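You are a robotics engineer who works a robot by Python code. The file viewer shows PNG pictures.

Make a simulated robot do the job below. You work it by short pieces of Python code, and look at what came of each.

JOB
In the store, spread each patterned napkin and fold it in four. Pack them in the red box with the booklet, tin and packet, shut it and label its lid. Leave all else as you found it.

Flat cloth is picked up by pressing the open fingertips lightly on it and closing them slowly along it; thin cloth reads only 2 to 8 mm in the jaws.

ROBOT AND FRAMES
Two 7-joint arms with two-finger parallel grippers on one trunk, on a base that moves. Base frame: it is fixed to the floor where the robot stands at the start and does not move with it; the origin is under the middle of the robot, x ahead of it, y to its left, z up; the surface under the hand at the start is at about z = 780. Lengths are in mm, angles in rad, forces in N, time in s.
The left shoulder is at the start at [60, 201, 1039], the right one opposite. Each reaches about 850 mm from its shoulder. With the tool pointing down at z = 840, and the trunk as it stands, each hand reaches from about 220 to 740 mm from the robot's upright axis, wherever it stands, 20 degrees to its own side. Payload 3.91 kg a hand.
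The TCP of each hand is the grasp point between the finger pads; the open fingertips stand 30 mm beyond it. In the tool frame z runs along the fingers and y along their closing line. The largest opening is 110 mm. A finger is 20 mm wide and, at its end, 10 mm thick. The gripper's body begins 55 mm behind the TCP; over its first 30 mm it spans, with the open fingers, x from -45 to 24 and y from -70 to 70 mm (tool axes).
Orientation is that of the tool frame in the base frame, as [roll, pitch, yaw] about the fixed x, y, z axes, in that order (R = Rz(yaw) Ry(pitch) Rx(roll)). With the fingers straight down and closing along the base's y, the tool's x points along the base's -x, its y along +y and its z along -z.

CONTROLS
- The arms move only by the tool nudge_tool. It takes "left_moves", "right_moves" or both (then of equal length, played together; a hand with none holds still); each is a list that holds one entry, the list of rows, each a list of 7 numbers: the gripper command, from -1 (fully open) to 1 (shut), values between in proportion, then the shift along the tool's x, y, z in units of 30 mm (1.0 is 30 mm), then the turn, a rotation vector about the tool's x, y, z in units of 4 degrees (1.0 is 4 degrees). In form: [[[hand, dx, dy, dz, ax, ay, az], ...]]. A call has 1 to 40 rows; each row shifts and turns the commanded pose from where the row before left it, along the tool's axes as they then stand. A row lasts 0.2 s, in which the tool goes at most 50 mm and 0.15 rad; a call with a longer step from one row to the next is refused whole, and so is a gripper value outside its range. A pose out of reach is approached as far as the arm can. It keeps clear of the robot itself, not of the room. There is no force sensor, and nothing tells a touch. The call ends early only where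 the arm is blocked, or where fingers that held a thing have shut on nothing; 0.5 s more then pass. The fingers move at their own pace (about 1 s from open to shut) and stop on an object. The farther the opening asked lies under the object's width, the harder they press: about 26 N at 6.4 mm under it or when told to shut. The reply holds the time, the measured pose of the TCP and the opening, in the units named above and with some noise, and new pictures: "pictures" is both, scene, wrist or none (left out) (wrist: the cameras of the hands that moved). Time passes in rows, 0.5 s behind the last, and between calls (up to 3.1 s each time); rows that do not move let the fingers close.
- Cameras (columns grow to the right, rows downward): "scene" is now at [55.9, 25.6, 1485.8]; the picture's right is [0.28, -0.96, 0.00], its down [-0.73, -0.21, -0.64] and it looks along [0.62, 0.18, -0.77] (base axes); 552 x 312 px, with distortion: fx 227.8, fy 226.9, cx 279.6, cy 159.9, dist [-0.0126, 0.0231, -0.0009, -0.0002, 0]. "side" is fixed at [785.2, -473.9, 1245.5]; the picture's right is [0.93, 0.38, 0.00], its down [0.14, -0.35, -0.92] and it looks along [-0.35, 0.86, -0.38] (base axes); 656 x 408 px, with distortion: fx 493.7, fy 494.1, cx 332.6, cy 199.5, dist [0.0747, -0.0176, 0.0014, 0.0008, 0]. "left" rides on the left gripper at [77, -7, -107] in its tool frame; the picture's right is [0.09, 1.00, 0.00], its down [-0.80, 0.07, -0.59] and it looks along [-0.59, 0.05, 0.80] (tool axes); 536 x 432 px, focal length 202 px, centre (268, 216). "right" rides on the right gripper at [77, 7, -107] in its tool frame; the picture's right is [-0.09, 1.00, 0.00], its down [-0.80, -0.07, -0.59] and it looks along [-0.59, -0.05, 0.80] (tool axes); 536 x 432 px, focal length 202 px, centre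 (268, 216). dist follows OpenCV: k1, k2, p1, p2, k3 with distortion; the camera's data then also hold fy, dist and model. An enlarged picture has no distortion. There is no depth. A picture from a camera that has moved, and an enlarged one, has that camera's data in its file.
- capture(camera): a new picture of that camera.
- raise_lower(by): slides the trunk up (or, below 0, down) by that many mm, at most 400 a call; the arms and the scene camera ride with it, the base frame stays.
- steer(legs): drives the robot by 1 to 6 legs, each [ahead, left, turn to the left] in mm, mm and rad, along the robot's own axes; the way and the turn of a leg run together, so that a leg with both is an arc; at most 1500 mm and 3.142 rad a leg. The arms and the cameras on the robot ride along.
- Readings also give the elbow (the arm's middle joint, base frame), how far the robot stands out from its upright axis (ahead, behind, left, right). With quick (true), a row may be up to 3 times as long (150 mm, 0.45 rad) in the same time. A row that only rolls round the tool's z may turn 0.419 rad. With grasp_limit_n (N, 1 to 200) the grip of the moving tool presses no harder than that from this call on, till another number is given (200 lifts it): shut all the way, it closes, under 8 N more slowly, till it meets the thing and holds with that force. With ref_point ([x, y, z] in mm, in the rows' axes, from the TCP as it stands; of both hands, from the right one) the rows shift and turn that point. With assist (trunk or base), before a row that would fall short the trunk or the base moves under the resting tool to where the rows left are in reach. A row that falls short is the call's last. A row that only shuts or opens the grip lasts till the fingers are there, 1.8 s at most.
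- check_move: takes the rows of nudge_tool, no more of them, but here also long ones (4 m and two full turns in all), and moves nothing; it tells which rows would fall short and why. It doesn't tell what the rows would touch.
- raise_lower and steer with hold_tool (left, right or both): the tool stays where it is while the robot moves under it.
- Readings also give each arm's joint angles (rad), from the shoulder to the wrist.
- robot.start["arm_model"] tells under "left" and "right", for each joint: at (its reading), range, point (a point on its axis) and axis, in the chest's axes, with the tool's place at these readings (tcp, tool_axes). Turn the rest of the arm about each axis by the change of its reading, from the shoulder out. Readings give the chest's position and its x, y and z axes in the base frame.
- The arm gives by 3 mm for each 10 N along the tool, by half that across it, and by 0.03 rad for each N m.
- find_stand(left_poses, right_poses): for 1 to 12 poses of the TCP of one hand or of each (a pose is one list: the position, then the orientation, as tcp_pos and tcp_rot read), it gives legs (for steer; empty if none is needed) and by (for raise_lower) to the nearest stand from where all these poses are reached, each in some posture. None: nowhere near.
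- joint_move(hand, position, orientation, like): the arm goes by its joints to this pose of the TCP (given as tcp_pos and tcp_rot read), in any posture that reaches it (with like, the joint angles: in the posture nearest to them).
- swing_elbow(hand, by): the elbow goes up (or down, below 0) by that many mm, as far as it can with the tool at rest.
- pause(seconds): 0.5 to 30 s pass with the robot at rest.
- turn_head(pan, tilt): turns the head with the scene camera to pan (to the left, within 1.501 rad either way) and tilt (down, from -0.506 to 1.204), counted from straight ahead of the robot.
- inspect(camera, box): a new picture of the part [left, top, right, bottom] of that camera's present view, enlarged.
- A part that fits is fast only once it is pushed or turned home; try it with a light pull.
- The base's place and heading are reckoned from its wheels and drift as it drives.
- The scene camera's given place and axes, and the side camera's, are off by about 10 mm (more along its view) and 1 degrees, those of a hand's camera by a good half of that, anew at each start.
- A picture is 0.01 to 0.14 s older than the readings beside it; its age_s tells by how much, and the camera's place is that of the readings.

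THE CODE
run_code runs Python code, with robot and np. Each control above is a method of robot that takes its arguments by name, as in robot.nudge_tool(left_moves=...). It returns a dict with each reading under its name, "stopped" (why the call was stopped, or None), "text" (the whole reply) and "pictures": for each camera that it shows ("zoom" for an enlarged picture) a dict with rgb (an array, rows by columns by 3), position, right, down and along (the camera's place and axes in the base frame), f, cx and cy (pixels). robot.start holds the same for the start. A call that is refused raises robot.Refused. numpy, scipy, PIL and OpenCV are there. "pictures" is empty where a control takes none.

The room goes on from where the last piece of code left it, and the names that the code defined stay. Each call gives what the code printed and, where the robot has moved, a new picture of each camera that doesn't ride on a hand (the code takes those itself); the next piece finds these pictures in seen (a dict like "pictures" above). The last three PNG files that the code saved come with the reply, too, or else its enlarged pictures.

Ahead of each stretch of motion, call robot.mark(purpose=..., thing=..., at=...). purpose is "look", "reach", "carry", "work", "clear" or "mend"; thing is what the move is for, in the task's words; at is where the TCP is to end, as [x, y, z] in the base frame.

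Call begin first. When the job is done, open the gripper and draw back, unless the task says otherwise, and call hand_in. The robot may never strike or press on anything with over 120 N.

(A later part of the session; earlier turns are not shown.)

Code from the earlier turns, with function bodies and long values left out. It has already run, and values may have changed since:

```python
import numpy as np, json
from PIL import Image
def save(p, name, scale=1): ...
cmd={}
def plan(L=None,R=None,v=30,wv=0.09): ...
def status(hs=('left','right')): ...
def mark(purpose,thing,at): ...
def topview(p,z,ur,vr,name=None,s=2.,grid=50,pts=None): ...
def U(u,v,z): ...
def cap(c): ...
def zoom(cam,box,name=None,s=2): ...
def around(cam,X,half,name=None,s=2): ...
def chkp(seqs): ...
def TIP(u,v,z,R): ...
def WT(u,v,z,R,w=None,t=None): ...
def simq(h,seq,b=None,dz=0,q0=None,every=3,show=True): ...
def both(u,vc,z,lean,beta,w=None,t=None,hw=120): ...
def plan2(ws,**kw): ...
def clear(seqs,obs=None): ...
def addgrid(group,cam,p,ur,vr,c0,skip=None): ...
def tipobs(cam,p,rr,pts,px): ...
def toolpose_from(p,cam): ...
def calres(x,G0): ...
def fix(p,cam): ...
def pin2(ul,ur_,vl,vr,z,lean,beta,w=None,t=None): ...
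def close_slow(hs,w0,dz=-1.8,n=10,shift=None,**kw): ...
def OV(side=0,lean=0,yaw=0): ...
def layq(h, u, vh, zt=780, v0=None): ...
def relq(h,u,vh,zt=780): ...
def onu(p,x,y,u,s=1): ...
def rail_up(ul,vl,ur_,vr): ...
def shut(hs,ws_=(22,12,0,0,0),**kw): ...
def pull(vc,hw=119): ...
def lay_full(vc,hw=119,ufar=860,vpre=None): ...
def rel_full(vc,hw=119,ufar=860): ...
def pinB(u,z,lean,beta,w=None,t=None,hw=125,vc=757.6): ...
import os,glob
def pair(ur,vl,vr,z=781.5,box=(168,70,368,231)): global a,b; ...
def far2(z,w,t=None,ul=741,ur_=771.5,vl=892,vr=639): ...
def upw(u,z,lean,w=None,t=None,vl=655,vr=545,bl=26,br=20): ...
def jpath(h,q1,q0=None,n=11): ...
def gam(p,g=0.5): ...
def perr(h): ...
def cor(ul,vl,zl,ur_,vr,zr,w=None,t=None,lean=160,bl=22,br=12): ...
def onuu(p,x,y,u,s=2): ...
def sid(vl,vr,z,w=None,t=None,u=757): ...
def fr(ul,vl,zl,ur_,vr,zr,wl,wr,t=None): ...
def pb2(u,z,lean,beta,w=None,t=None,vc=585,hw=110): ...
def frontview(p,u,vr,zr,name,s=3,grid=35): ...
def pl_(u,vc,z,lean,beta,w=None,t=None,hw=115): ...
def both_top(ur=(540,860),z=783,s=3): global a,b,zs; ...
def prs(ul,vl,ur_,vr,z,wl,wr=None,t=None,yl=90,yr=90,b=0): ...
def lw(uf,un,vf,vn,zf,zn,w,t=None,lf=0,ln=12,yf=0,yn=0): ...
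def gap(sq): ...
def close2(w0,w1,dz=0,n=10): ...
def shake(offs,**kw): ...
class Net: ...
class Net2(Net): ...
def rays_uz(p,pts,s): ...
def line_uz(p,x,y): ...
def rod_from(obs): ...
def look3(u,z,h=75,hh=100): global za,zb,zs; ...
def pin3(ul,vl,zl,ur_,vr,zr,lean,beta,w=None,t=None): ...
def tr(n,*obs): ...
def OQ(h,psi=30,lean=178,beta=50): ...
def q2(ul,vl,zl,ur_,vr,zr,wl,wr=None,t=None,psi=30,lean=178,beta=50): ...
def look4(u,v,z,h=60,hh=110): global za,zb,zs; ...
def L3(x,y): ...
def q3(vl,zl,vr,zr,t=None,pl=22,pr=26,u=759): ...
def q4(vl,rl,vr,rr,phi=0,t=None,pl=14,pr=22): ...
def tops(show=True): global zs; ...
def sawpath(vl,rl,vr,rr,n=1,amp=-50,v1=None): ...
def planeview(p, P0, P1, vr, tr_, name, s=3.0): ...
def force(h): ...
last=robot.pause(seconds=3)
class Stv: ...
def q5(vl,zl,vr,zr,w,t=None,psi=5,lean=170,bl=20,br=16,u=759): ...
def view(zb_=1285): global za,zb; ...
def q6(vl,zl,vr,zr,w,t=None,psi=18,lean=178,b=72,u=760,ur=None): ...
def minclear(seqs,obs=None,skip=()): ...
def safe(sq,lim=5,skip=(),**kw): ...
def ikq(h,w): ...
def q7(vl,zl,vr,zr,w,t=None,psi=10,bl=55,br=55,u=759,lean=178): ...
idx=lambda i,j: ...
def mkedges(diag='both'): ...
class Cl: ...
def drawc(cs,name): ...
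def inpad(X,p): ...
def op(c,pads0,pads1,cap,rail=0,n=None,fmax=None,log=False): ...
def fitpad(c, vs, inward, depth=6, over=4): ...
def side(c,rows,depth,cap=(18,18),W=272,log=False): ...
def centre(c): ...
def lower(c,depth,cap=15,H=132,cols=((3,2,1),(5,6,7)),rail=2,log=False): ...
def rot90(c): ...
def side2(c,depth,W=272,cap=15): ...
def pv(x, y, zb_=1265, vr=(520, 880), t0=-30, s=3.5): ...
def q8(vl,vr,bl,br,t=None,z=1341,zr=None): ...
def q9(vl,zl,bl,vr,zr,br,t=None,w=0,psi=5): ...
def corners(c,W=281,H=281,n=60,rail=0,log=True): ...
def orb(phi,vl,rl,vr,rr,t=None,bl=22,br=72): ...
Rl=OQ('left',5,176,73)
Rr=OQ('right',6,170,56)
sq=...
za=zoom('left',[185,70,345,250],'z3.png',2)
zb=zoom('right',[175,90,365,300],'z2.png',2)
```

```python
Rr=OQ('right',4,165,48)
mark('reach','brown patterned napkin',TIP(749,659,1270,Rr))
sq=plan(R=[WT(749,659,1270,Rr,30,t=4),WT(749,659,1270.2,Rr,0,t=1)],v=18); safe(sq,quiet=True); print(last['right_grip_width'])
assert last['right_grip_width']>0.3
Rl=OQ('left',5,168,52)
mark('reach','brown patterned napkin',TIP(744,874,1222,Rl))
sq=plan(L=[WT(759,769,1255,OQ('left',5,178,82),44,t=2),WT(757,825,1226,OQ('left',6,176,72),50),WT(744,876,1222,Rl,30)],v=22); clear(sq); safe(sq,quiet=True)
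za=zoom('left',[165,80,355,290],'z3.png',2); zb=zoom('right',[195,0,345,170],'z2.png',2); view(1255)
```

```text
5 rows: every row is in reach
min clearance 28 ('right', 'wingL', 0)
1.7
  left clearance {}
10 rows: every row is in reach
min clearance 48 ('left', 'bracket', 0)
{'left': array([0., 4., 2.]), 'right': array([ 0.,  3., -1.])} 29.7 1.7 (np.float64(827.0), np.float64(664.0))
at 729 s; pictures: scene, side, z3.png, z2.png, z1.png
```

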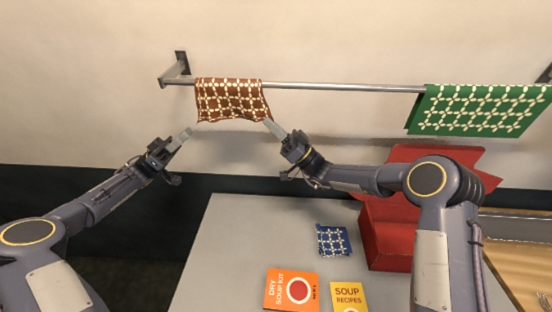

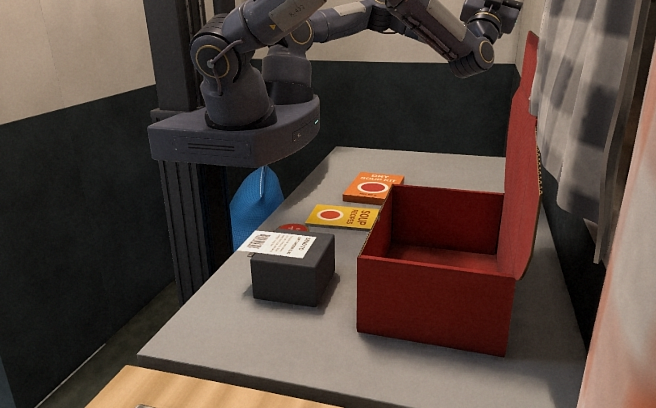

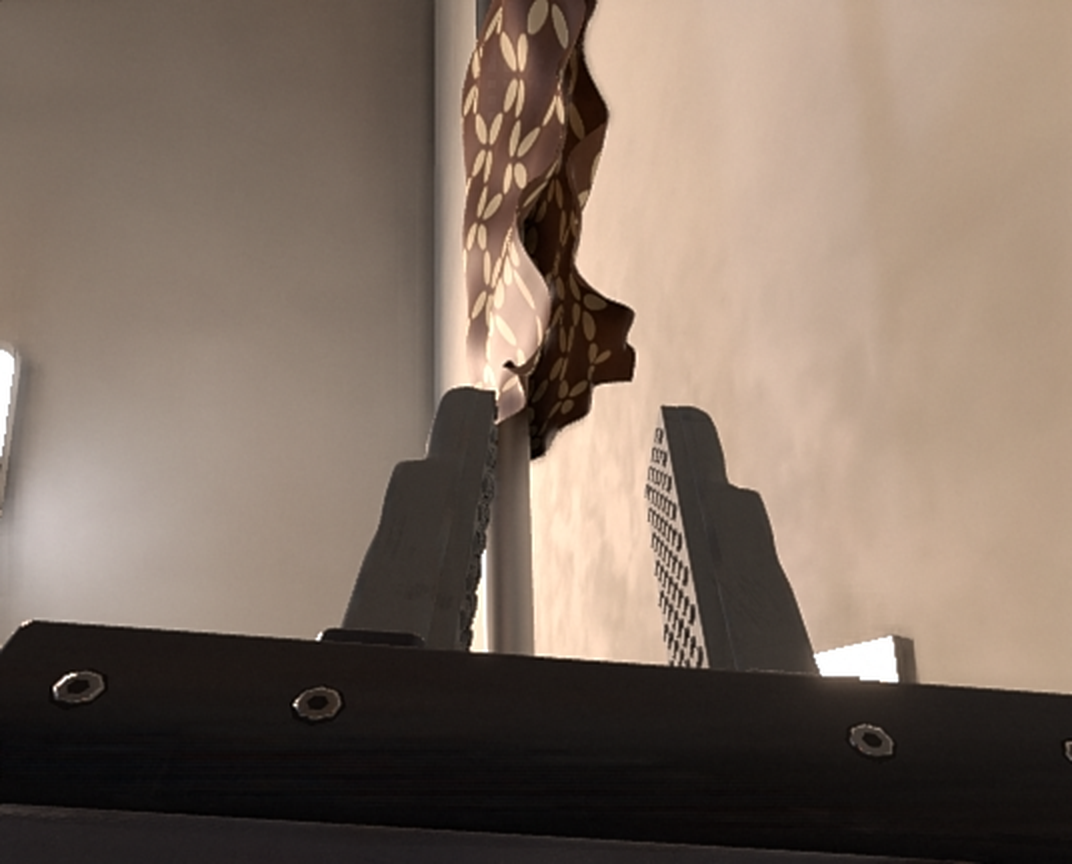

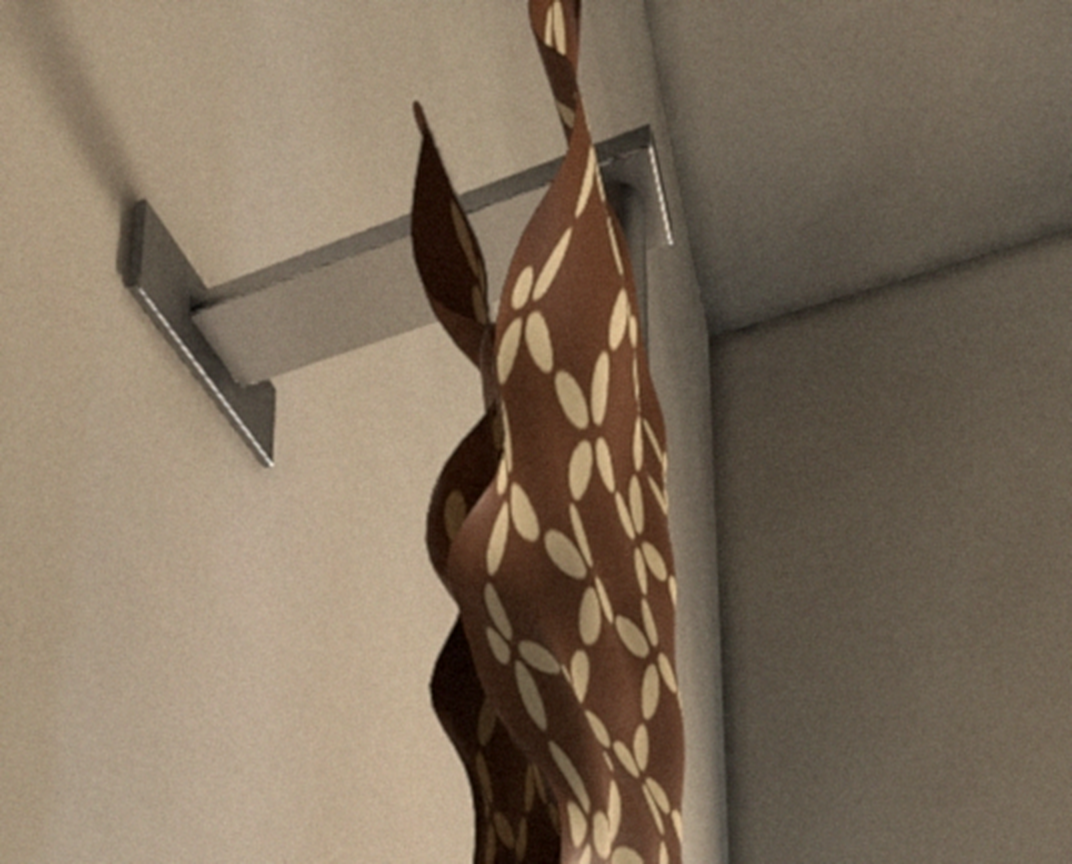

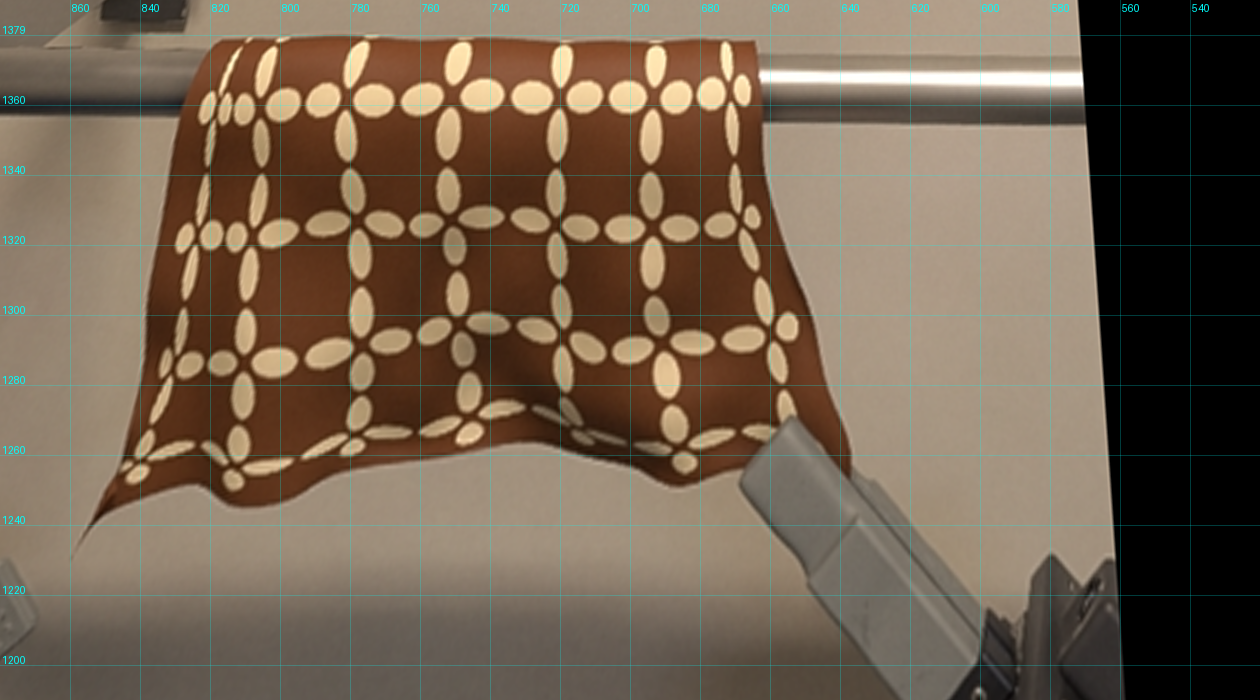

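```python
Rl=OQ('left',4,165,48)
mark('reach','brown patterned napkin',TIP(744,831,1269,Rl))
sq=plan(L=[WT(744,831,1269,Rl,28,t=4),WT(745,831,1269.2,Rl,0,t=1)],v=18); safe(sq,quiet=True); print(last['left_grip_width'])
view(1255)
hw=88; vc=745
ws=[both(705,vc,1262,145,42,0,hw=hw),both(630,vc,1272,120,37,hw=hw),both(560,vc,1265,98,35,hw=hw),both(548,vc,1215,82,35,hw=hw),both(620,vc,1125,72,34,hw=hw),both(740,vc,1075,70,32,hw=hw),both(835,vc,1055,68,31,hw=hw)]
sq=plan2(ws,v=24); print(gap(sq).min()); clear(sq); chkp(sq)
for h in sq: simq(h,sq[h],every=5)
```

```text
5 rows: every row is in reach
min clearance 92 ('left', 'bracket', 4)
2.0
{'left': array([ 2.,  5., -1.]), 'right': array([-0.,  3., -1.])} 2.0 1.7 (np.float64(827.0), np.float64(664.0))
128.0
  left clearance {}
  right clearance {}
31 rows: every row is in reach
  left 0 [0.49, 0.88, 0.14, 1.25, -1.41, -1.81, 1.35] err 0 margin 0.20 elbow [ 432.  975. 1299.]
  left 5 [0.38, 0.56, -0.15, 1.8, -1.23, -1.76, 1.56] err 0 margin 0.25 elbow [ 367.  947. 1385.]
  left 10 [0.42, 0.1, -0.2, 2.22, -1.34, -1.45, 1.88] err 0 margin 0.44 elbow [ 234.  917. 1449.]
  left 15 [0.43, -0.18, -0.24, 2.32, -1.66, -1.12, 2.39] err 0 margin 0.34 elbow [ 148.  879. 1459.]
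  left 20 [0.41, 0.16, -0.19, 2.21, -1.55, -0.96, 2.31] err 0 margin 0.44 elbow [ 252.  923. 1444.]
  left 25 [0.34, 0.49, -0.13, 1.92, -1.4, -0.85, 2.29] err 0 margin 0.72 elbow [ 351.  939. 1401.]
  left 30 [0.28, 0.76, -0.09, 1.49, -1.49, -0.71, 2.53] err 0 margin 0.47 elbow [ 424.  932. 1347.]
  right 0 [-0.13, 1.02, 0.1, 1.39, 2.08, 1.52, -2.25] err 0 margin 0.49 elbow [ 485.  358. 1316.]
  right 5 [-0.23, 0.78, 0.1, 1.92, 2.47, 1.48, -2.17] err 0 margin 0.39 elbow [ 431.  354. 1382.]
  right 10 [-0.43, 0.46, 0.19, 2.31, 3.02, 1.24, -2.1] err 0 margin -0.15 elbow [ 334.  339. 1444.]
  right 15 [-0.57, 0.25, 0.26, 2.4, 3.51, 0.84, -2.05] err 0 margin -0.64 elbow [ 268.  315. 1461.]
  right 20 [-0.42, 0.53, 0.19, 2.28, 3.29, 0.8, -1.86] err 0 margin -0.42 elbow [ 353.  350. 1437.]
  right 25 [-0.3, 0.77, 0.13, 1.95, 3.09, 0.68, -1.78] err 0 margin -0.23 elbow [ 424.  367. 1390.]
  right 30 [-0.24, 0.98, 0.1, 1.51, 2.91, 0.42, -1.63] err 0 margin -0.05 elbow [ 472.  383. 1337.]
at 731 s; pictures: scene, side, z1.png
```

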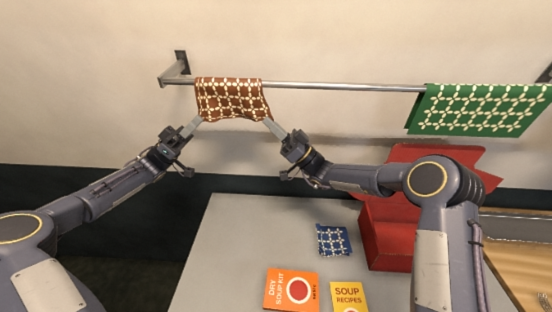

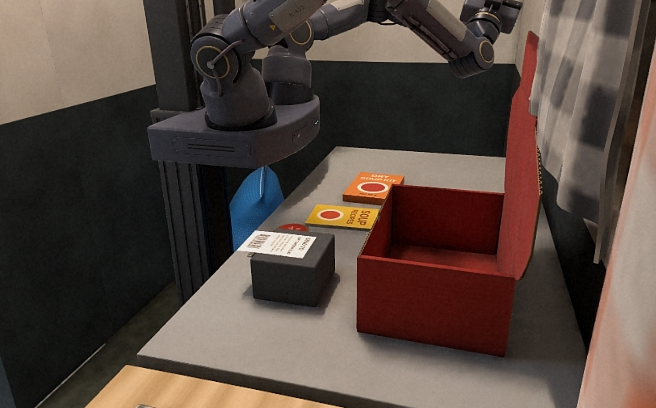

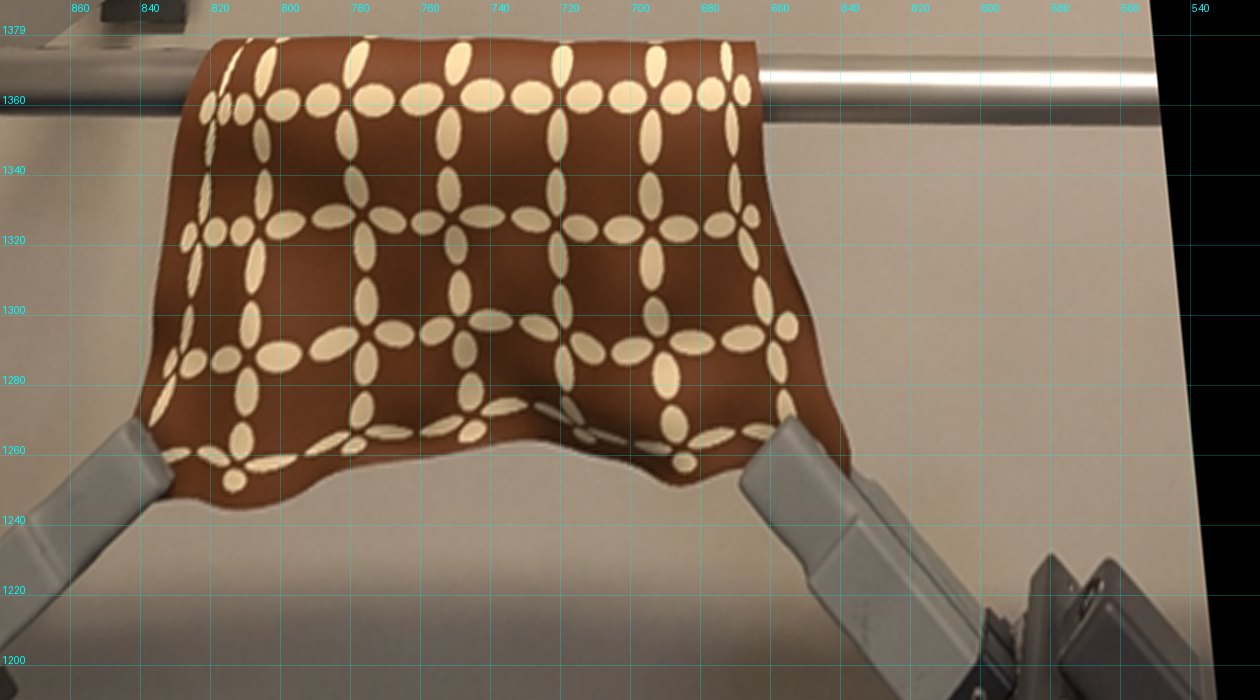

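```python
hw=88; vc=655
ws=[both(705,738,1264,145,42,0,hw=hw),both(630,715,1274,120,37,hw=hw),both(560,685,1265,98,35,hw=hw),both(550,665,1215,82,35,hw=hw),both(620,vc,1130,72,34,hw=hw),both(740,vc,1078,70,32,hw=hw),both(822,vc,1056,68,31,hw=hw),both(840,vc,1050,68,31,hw=hw,t=2)]
sq=plan2(ws,v=24); print(gap(sq).min()); clear(sq)
for h in sq: simq(h,sq[h],every=6)
mark('carry','brown patterned napkin',sq['left'][-1][0])
safe(sq)
z1_=around('side',U(840,655,920),90,'z1.png',2); z2_=around('scene',U(840,655,930),70,'z2.png',2)
```

```text
128.0
  left clearance {}
  right clearance {}
  left 0 [0.49, 0.88, 0.14, 1.25, -1.41, -1.81, 1.35] err 0 margin 0.20 elbow [ 431.  975. 1299.]
  left 6 [0.35, 0.45, -0.14, 1.95, -1.21, -1.67, 1.58] err 0 margin 0.33 elbow [ 341.  939. 1406.]
  left 12 [0.29, -0.14, -0.15, 2.42, -1.29, -1.13, 2.0] err 0 margin 0.24 elbow [ 156.  891. 1457.]
  left 18 [0.21, -0.02, -0.1, 2.43, -1.27, -0.78, 2.16] err 0 margin 0.22 elbow [ 196.  903. 1456.]
  left 24 [0.16, 0.46, -0.07, 2.08, -1.06, -0.73, 2.04] err 0 margin 0.57 elbow [ 351.  914. 1414.]
  left 30 [0.14, 0.77, -0.05, 1.6, -1.2, -0.59, 2.29] err 0 margin 0.71 elbow [ 436.  900. 1354.]
  left 31 [0.14, 0.79, -0.05, 1.57, -1.21, -0.58, 2.3] err 0 margin 0.70 elbow [ 439.  899. 1350.]
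  right 0 [-0.13, 1.02, 0.1, 1.39, 2.08, 1.52, -2.25] err 0 margin 0.49 elbow [ 485.  358. 1316.]
  right 6 [-0.23, 0.68, 0.1, 2.04, 2.54, 1.44, -2.12] err 0 margin 0.32 elbow [ 406.  340. 1402.]
  right 12 [-0.38, 0.15, 0.18, 2.48, 3.06, 0.99, -1.94] err 0 margin -0.19 elbow [ 246.  289. 1459.]
  right 18 [-0.27, 0.2, 0.12, 2.47, 2.96, 0.7, -1.67] err 0 margin -0.10 elbow [ 264.  288. 1455.]
  right 24 [-0.13, 0.6, 0.06, 2.09, 2.73, 0.67, -1.55] err 0 margin 0.13 elbow [ 389.  313. 1408.]
  right 30 [-0.09, 0.88, 0.04, 1.6, 2.51, 0.46, -1.31] err 0 margin 0.35 elbow [ 458.  333. 1348.]
  right 31 [-0.09, 0.9, 0.04, 1.58, 2.49, 0.45, -1.29] err 0 margin 0.37 elbow [ 461.  335. 1345.]
32 rows: every row is in reach
min clearance 54 ('right', 'wingL', 31)
rows 32 t 740.8
left uvz [ 817.2  758.  1059.8] err [ 1.  -0.5  0.2] rot err 0.3 w 2.0 elbow [ 413. 1023. 1251.] q [0.709, 0.983, 0.86, 1.576, -1.012, -0.077, 1.592]
right uvz [ 815.2  551.3 1059. ] err [-0.9 -0.3 -0.6] rot err 0.2 w 1.7 elbow [ 466.  218. 1018.] q [0.632, 1.735, 1.642, 1.588, 0.737, -0.747, -0.92]
at 742 s; pictures: scene, side, z1.png, z2.png
```

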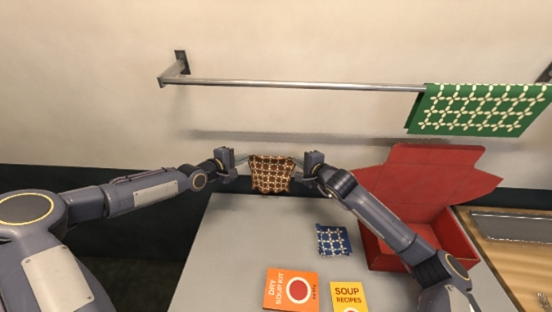

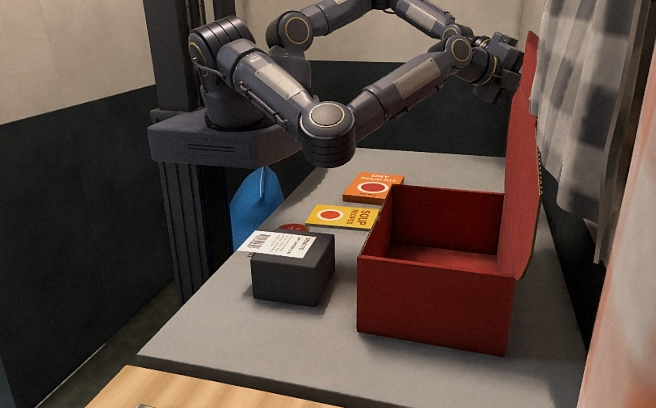

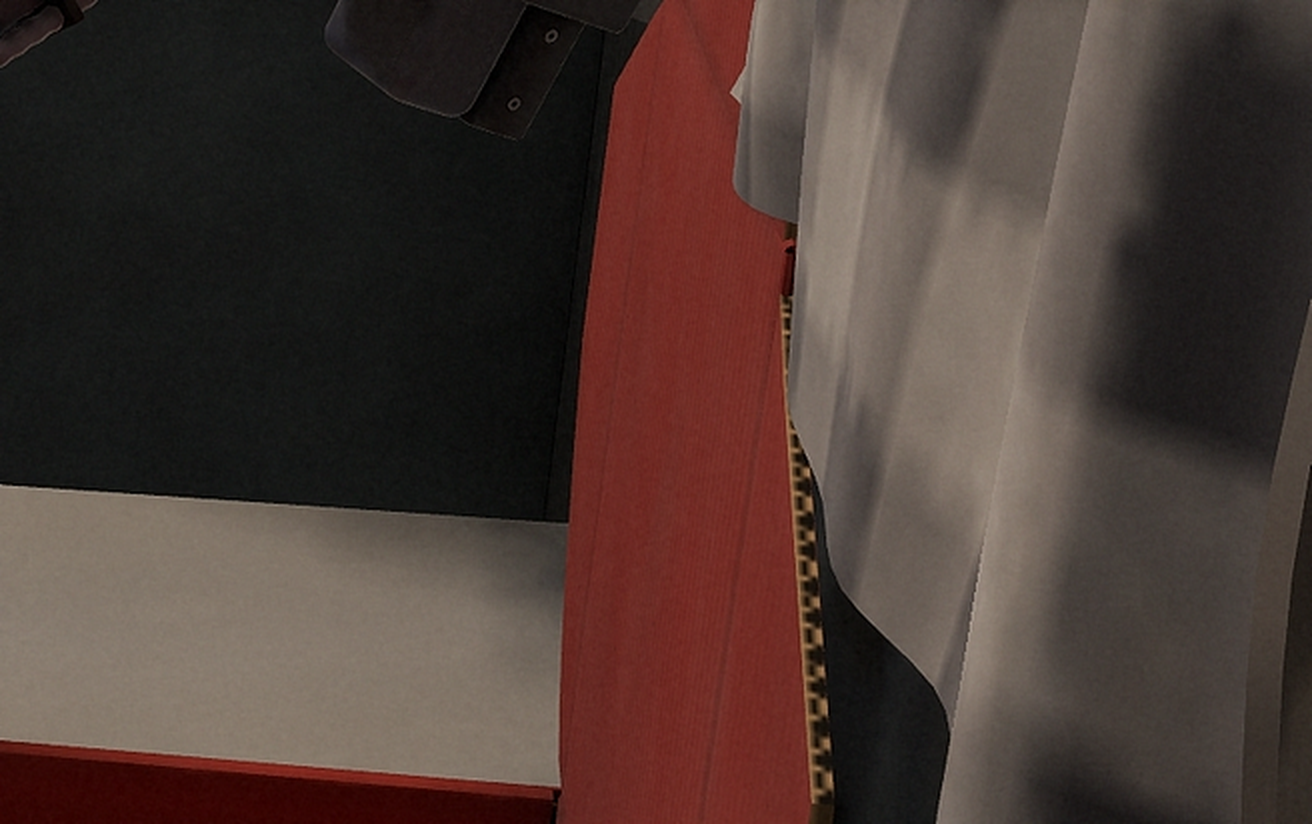

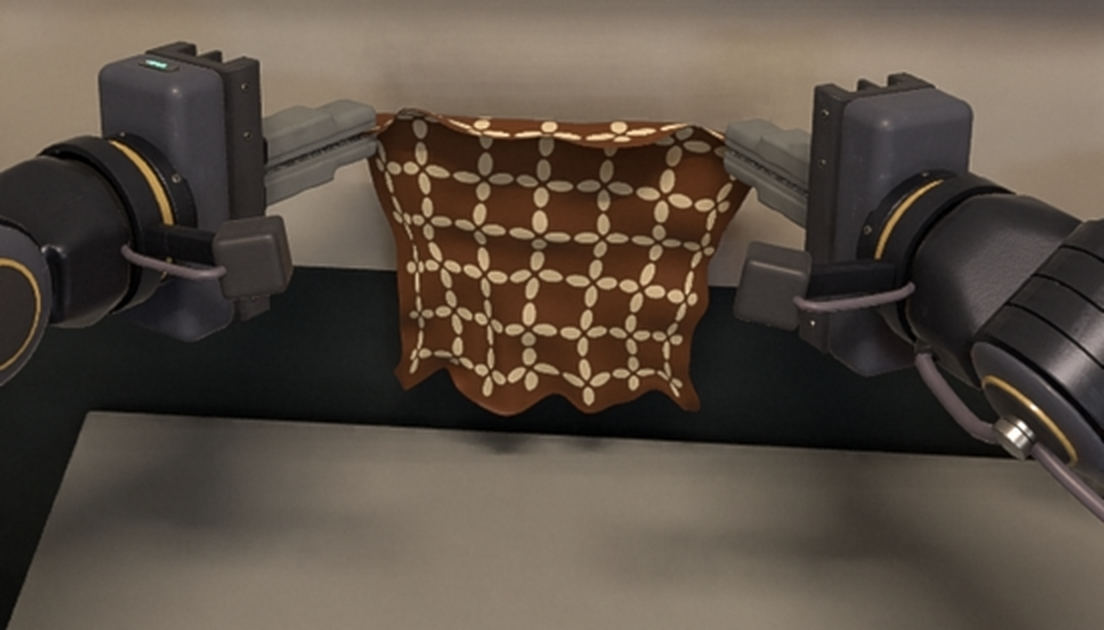

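```python
mark('carry','brown patterned napkin',cmd['right'][0])
last=robot.swing_elbow(hand='right',by=260); print(last['stopped']); status()
zs=around('scene',U(840,655,930),70,'z2.png',2); a=cap('left'); b=cap('right'); save(a,'l.png',2); save(b,'r.png',2)
```

```text
None
left uvz [ 817.1  758.1 1060. ] err [ 0.9 -0.4  0.4] rot err 0.3 w 2.0 elbow [ 413. 1023. 1252.] q [0.709, 0.983, 0.859, 1.576, -1.014, -0.079, 1.592]
right uvz [ 815.   551.6 1059.7] err [-1.2  0.   0.1] rot err 0.3 w 1.7 elbow [ 469.  236. 1273.] q [0.325, 1.019, 0.684, 1.587, -0.012, -0.305, 0.789]
at 744 s; pictures: scene, side, z2.png, l.png, r.png
```

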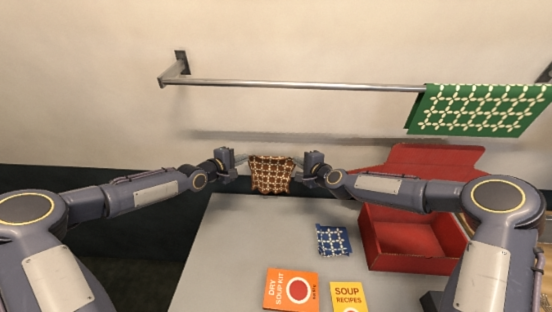

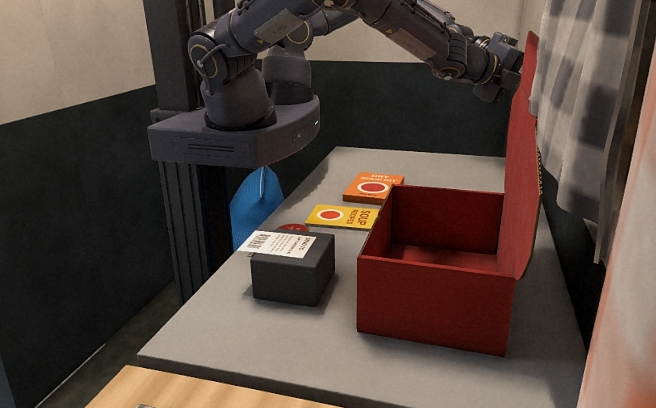

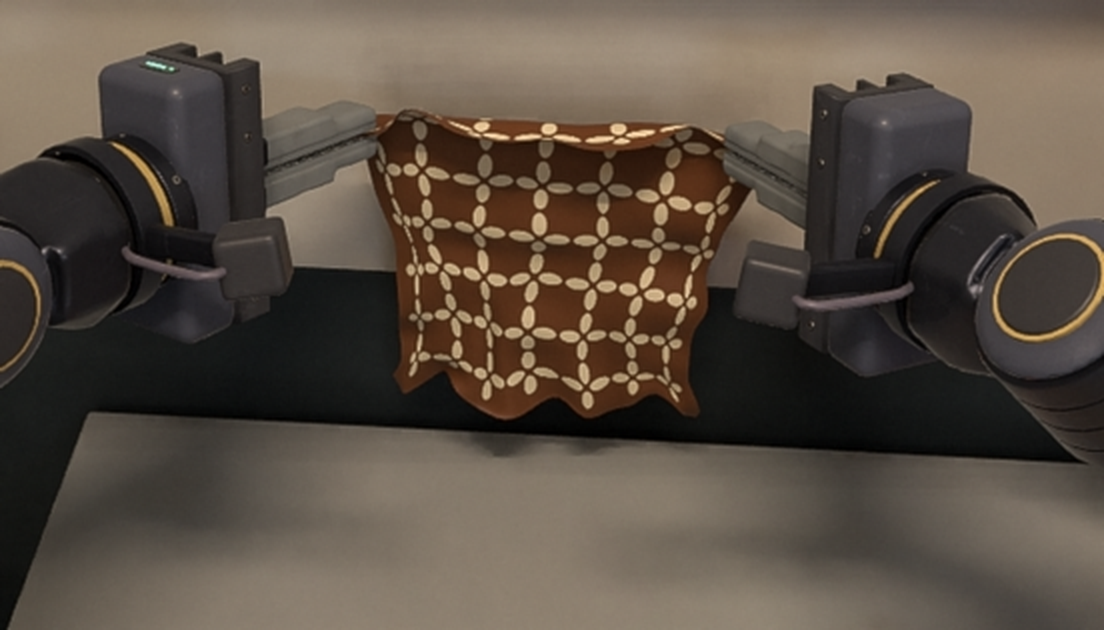

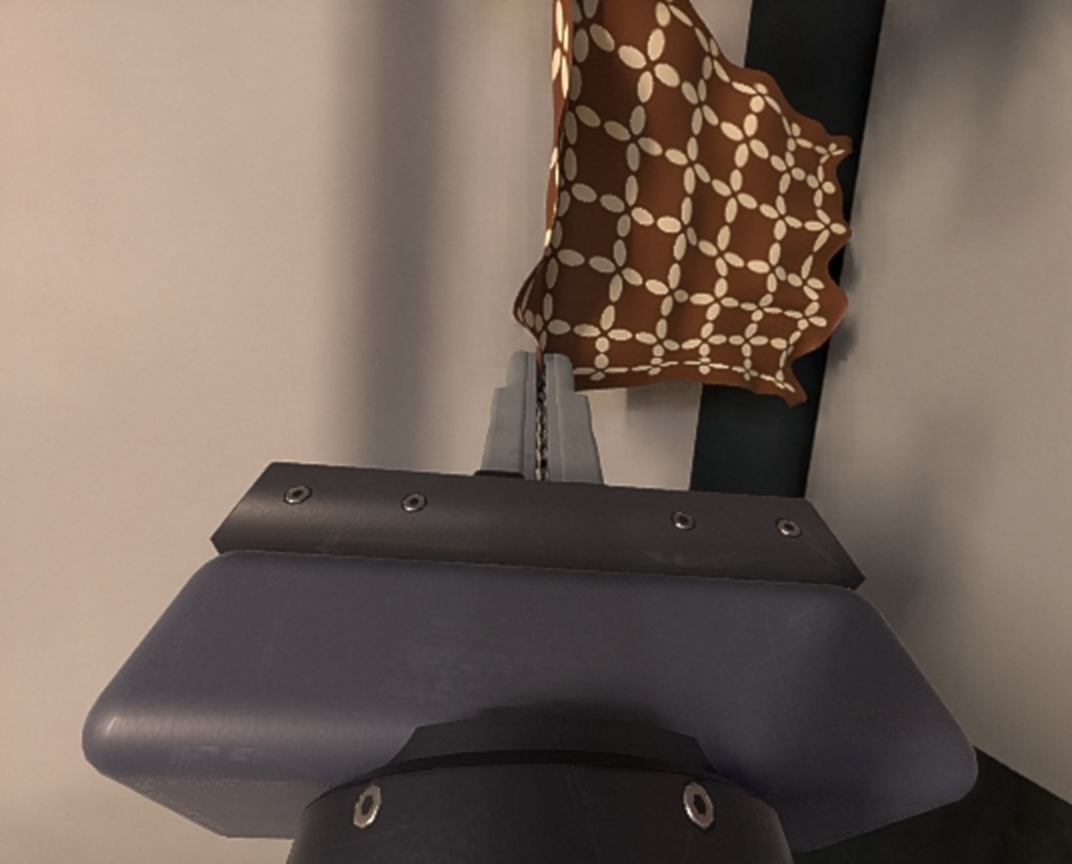

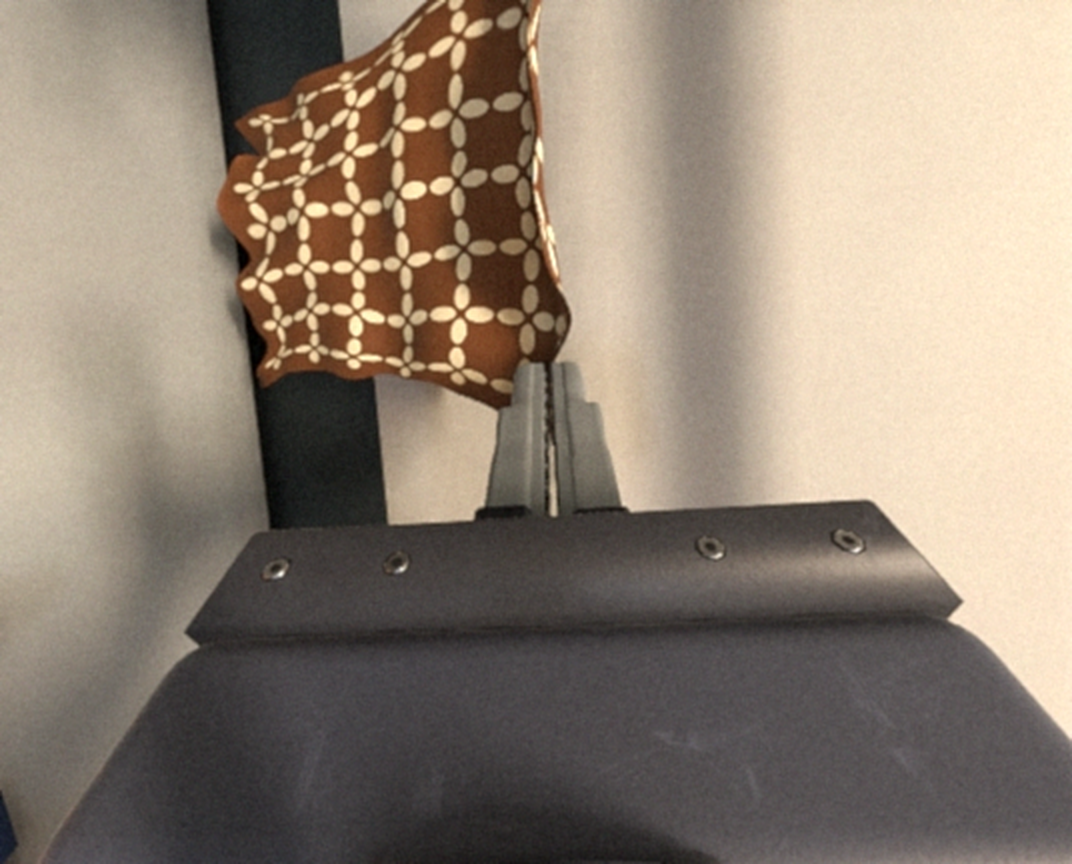

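```python
tr('L corner',(zs,403,392),(a,803,403),(b,237,124))
tr('mid bulge',(zs,502,418),(a,848,303),(b,218,207))
tr('R corner',(zs,697,416),(a,851,140),(b,264,387))
tr('c4 mid',(zs,537,240),(a,692,165),(b,398,195))
tr('mid flower',(zs,528,375),(a,820,285),(b,257,222))
```

```text
L corner [864.  742.8 841.4] [1.3, 1.3, 0.6]
mid bulge [840.1 683.9 851.5] [1.8, 1.3, 0.5]
R corner [856.5 581.4 841.9] [2.7, 1.7, 1.4]
c4 mid [829.7 654.6 992.7] [7.3, 3.3, 4.9]
mid flower [848.7 673.2 871.7] [2.6, 2.6, 0.3]
at 744 s; pictures: none, as the robot has not moved
```

```python
hw=89; vc=655; b_=lambda *a,**k: both(*a,hw=hw,**k)
ws=[b_(826,vc,1008,66,31,0),b_(802,vc,975,60,31),b_(724,vc,895,42,32),b_(646,vc,822,22,33),b_(622,vc,803,18,33),b_(619,vc,794,16,33,t=1.5)]
sq=plan2(ws,v=22); print(gap(sq).min()); clear(sq)
for h in sq: simq(h,sq[h],every=5)
mark('carry','brown patterned napkin',sq['left'][-1][0])
safe(sq)
zs=around('scene',U(730,655,790),60,'z2.png',2)
```

```text
129.0
  left clearance {}
  right clearance {'packet': (29, 15)}
  left 0 [0.45, 0.85, 0.4, 1.59, -1.25, -0.37, 2.08] err 0 margin 0.92 elbow [ 431.  967. 1309.]
  left 5 [0.19, 0.86, -0.07, 1.72, -1.27, -0.55, 2.36] err 0 margin 0.65 elbow [ 453.  908. 1328.]
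  left 10 [0.23, 0.92, -0.1, 1.8, -1.64, -0.45, 2.8] err 0 margin 0.20 elbow [ 463.  914. 1310.]
  left 15 [0.26, 1.02, -0.12, 1.8, -1.95, -0.43, 3.15] err 0 margin -0.14 elbow [ 479.  917. 1280.]
  right 0 [0.21, 0.98, 0.48, 1.59, -0.32, -0.35, 1.23] err 0 margin 1.06 elbow [ 473.  264. 1294.]
  right 5 [-0.05, 0.98, 0.04, 1.73, -0.63, -0.43, 1.89] err 0 margin 0.92 elbow [ 478.  331. 1320.]
  right 10 [0.02, 1.04, 0.08, 1.81, -0.89, -0.25, 2.24] err 0 margin 0.76 elbow [ 489.  318. 1297.]
  right 15 [0.03, 1.14, 0.04, 1.81, -1.39, -0.21, 2.82] err 0 margin 0.18 elbow [ 505.  325. 1268.]
16 rows: every row is in reach
min clearance 29 ('right', 'packet', 15)
rows 16 t 748.3
left uvz [611.4 760.6 819.2] err [-0.6  0.2  1. ] rot err 0.6 w 2.0 elbow [ 414. 1042. 1201.] q [0.798, 1.126, 0.586, 1.805, -0.799, 0.284, 1.677]
right uvz [610.4 549.6 818.7] err [-1.6 -0.   0.5] rot err 0.3 w 1.7 elbow [ 497.  263. 1236.] q [0.257, 1.166, 0.307, 1.824, 0.353, -0.026, 0.929]
at 748 s; pictures: scene, side, z2.png
```

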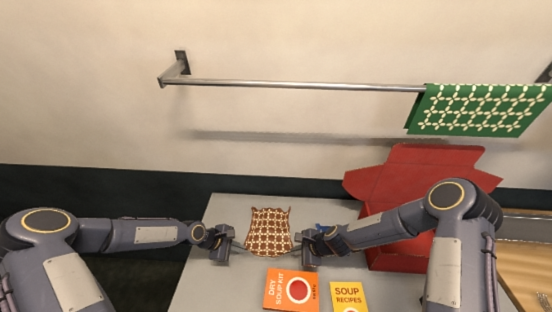

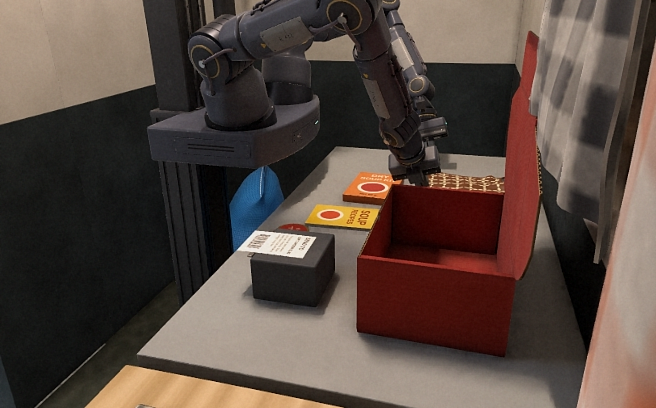

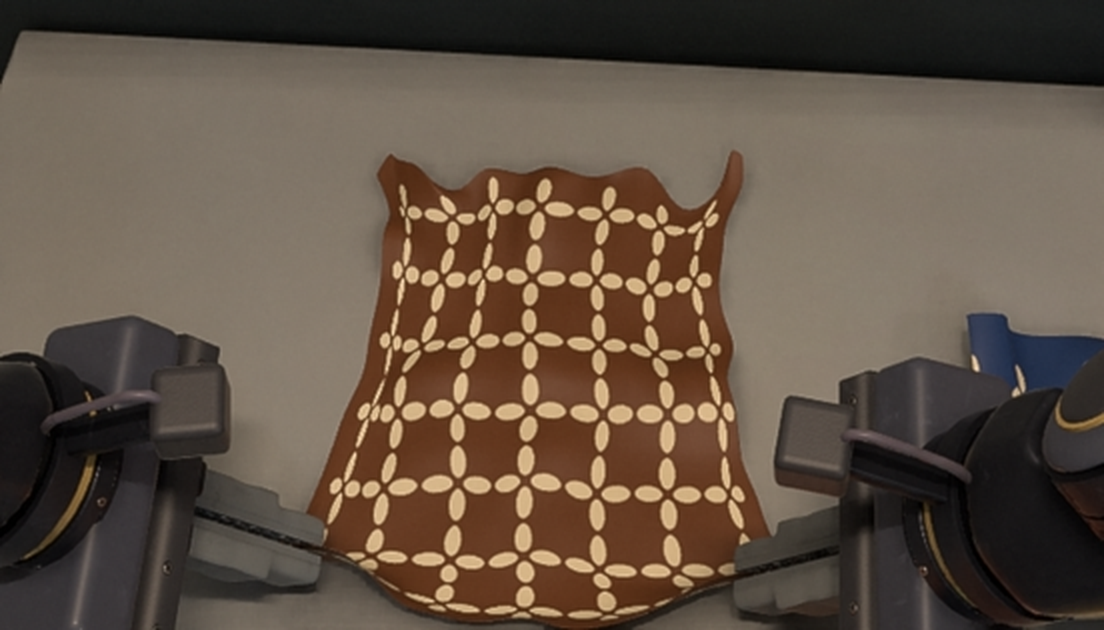

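```python
ws=rel_full(vc,hw,871); ws[-1]=both(670,vc,870,12,30,62,hw=hw+22)
sq=plan2(ws,v=22); print(gap(sq).min()); clear(sq)
mark('clear','brown patterned napkin',sq['left'][-1][0])
safe(sq)
zs=around('scene',U(720,655,790),60,None,2); topview(zs,783,(570,880),(520,800),'t1.png',3,20)
a=cap('left'); b=cap('right'); save(a,'l.png',2); save(b,'r.png',2)
```

```text
141.0
  left clearance {}
  right clearance {'packet': (29, 0)}
9 rows: every row is in reach
min clearance 29 ('right', 'packet', 0)
rows 9 t 752.0
left uvz [665.4 781.6 895.2] err [ 0.8  0.6 -0.2] rot err 0.4 w 61.9 elbow [ 410. 1032. 1239.] q [0.75, 1.016, 0.728, 1.641, -0.679, 0.611, 1.695]
right uvz [663.1 529.4 896.2] err [-1.5  0.4  0.8] rot err 0.3 w 61.9 elbow [ 474.  316. 1322.] q [0.002, 0.958, 0.056, 1.681, 0.41, 0.346, 1.122]
at 752 s; pictures: scene, side, t1.png, l.png, r.png
```

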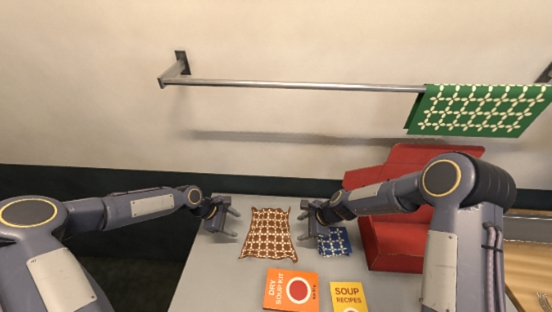

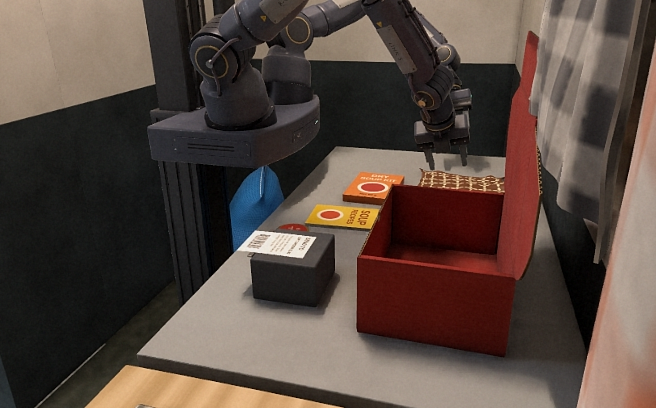

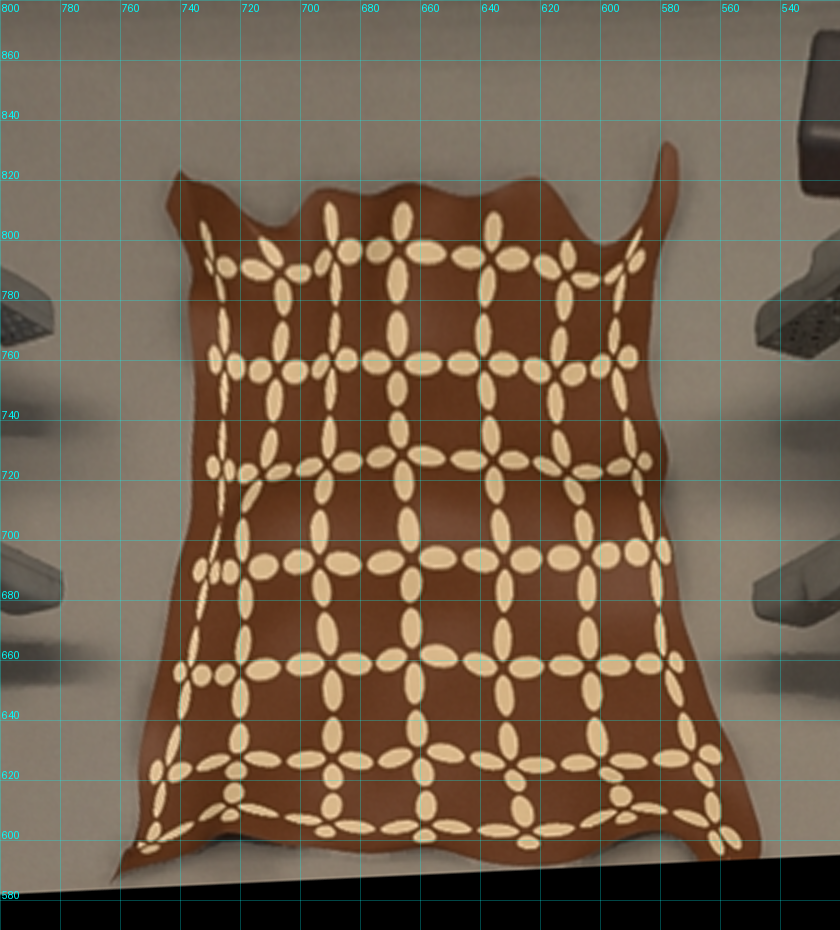

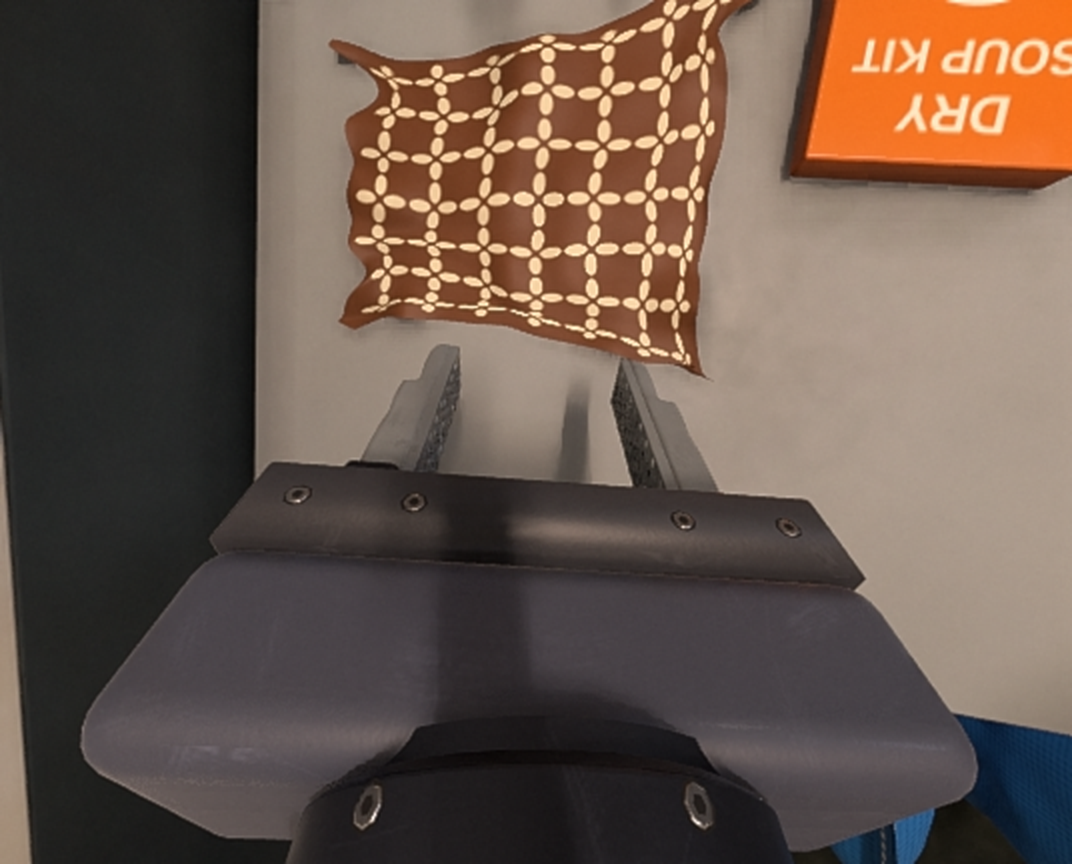

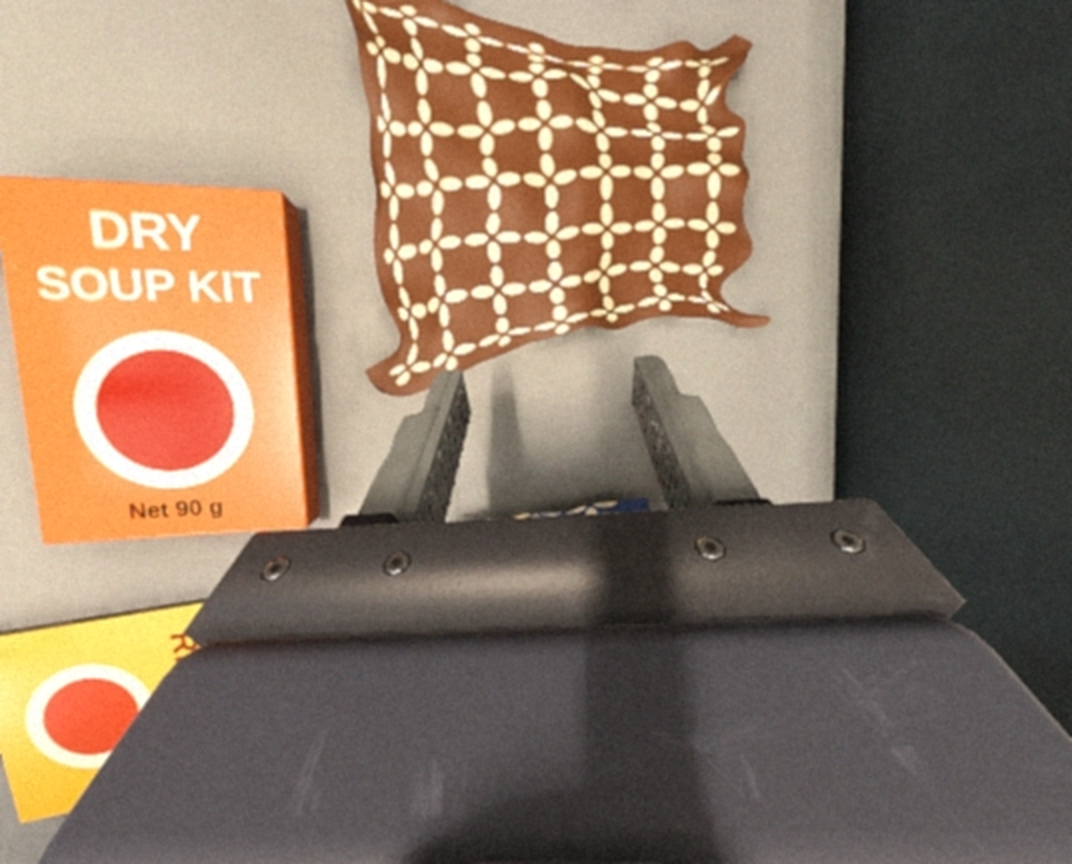

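```python
topview(a,784,(570,860),(640,790),'t1.png',3,20); topview(b,784,(570,860),(530,680),'t2.png',3,20)
Image.fromarray(np.hstack([np.array(Image.open('t1.png')),np.array(Image.open('t2.png'))])).save('t1.png'); os.remove('t2.png')
tr('c4 col4',(a,540,200),(b,549,179)); tr('c5 col4',(a,487,200),(b,606,174)); tr('c4 col1',(a,535,312),(b,538,58)); tr('c4 col7',(a,547,47),(b,560,322)); tr('c3 col4',(a,595,197),(b,490,184))
```

```text
c4 col4 [691.6 662.6 784.8] [0.6, 0.6]
c5 col4 [723.6 663.8 788. ] [1.2, 1.2]
c4 col1 [690.  726.4 783.3] [0.5, 0.5]
c4 col7 [692.8 582.7 787.3] [0.0, 0.0]
c3 col4 [658.9 660.4 783.5] [0.3, 0.3]
at 752 s; pictures: t1.png
```

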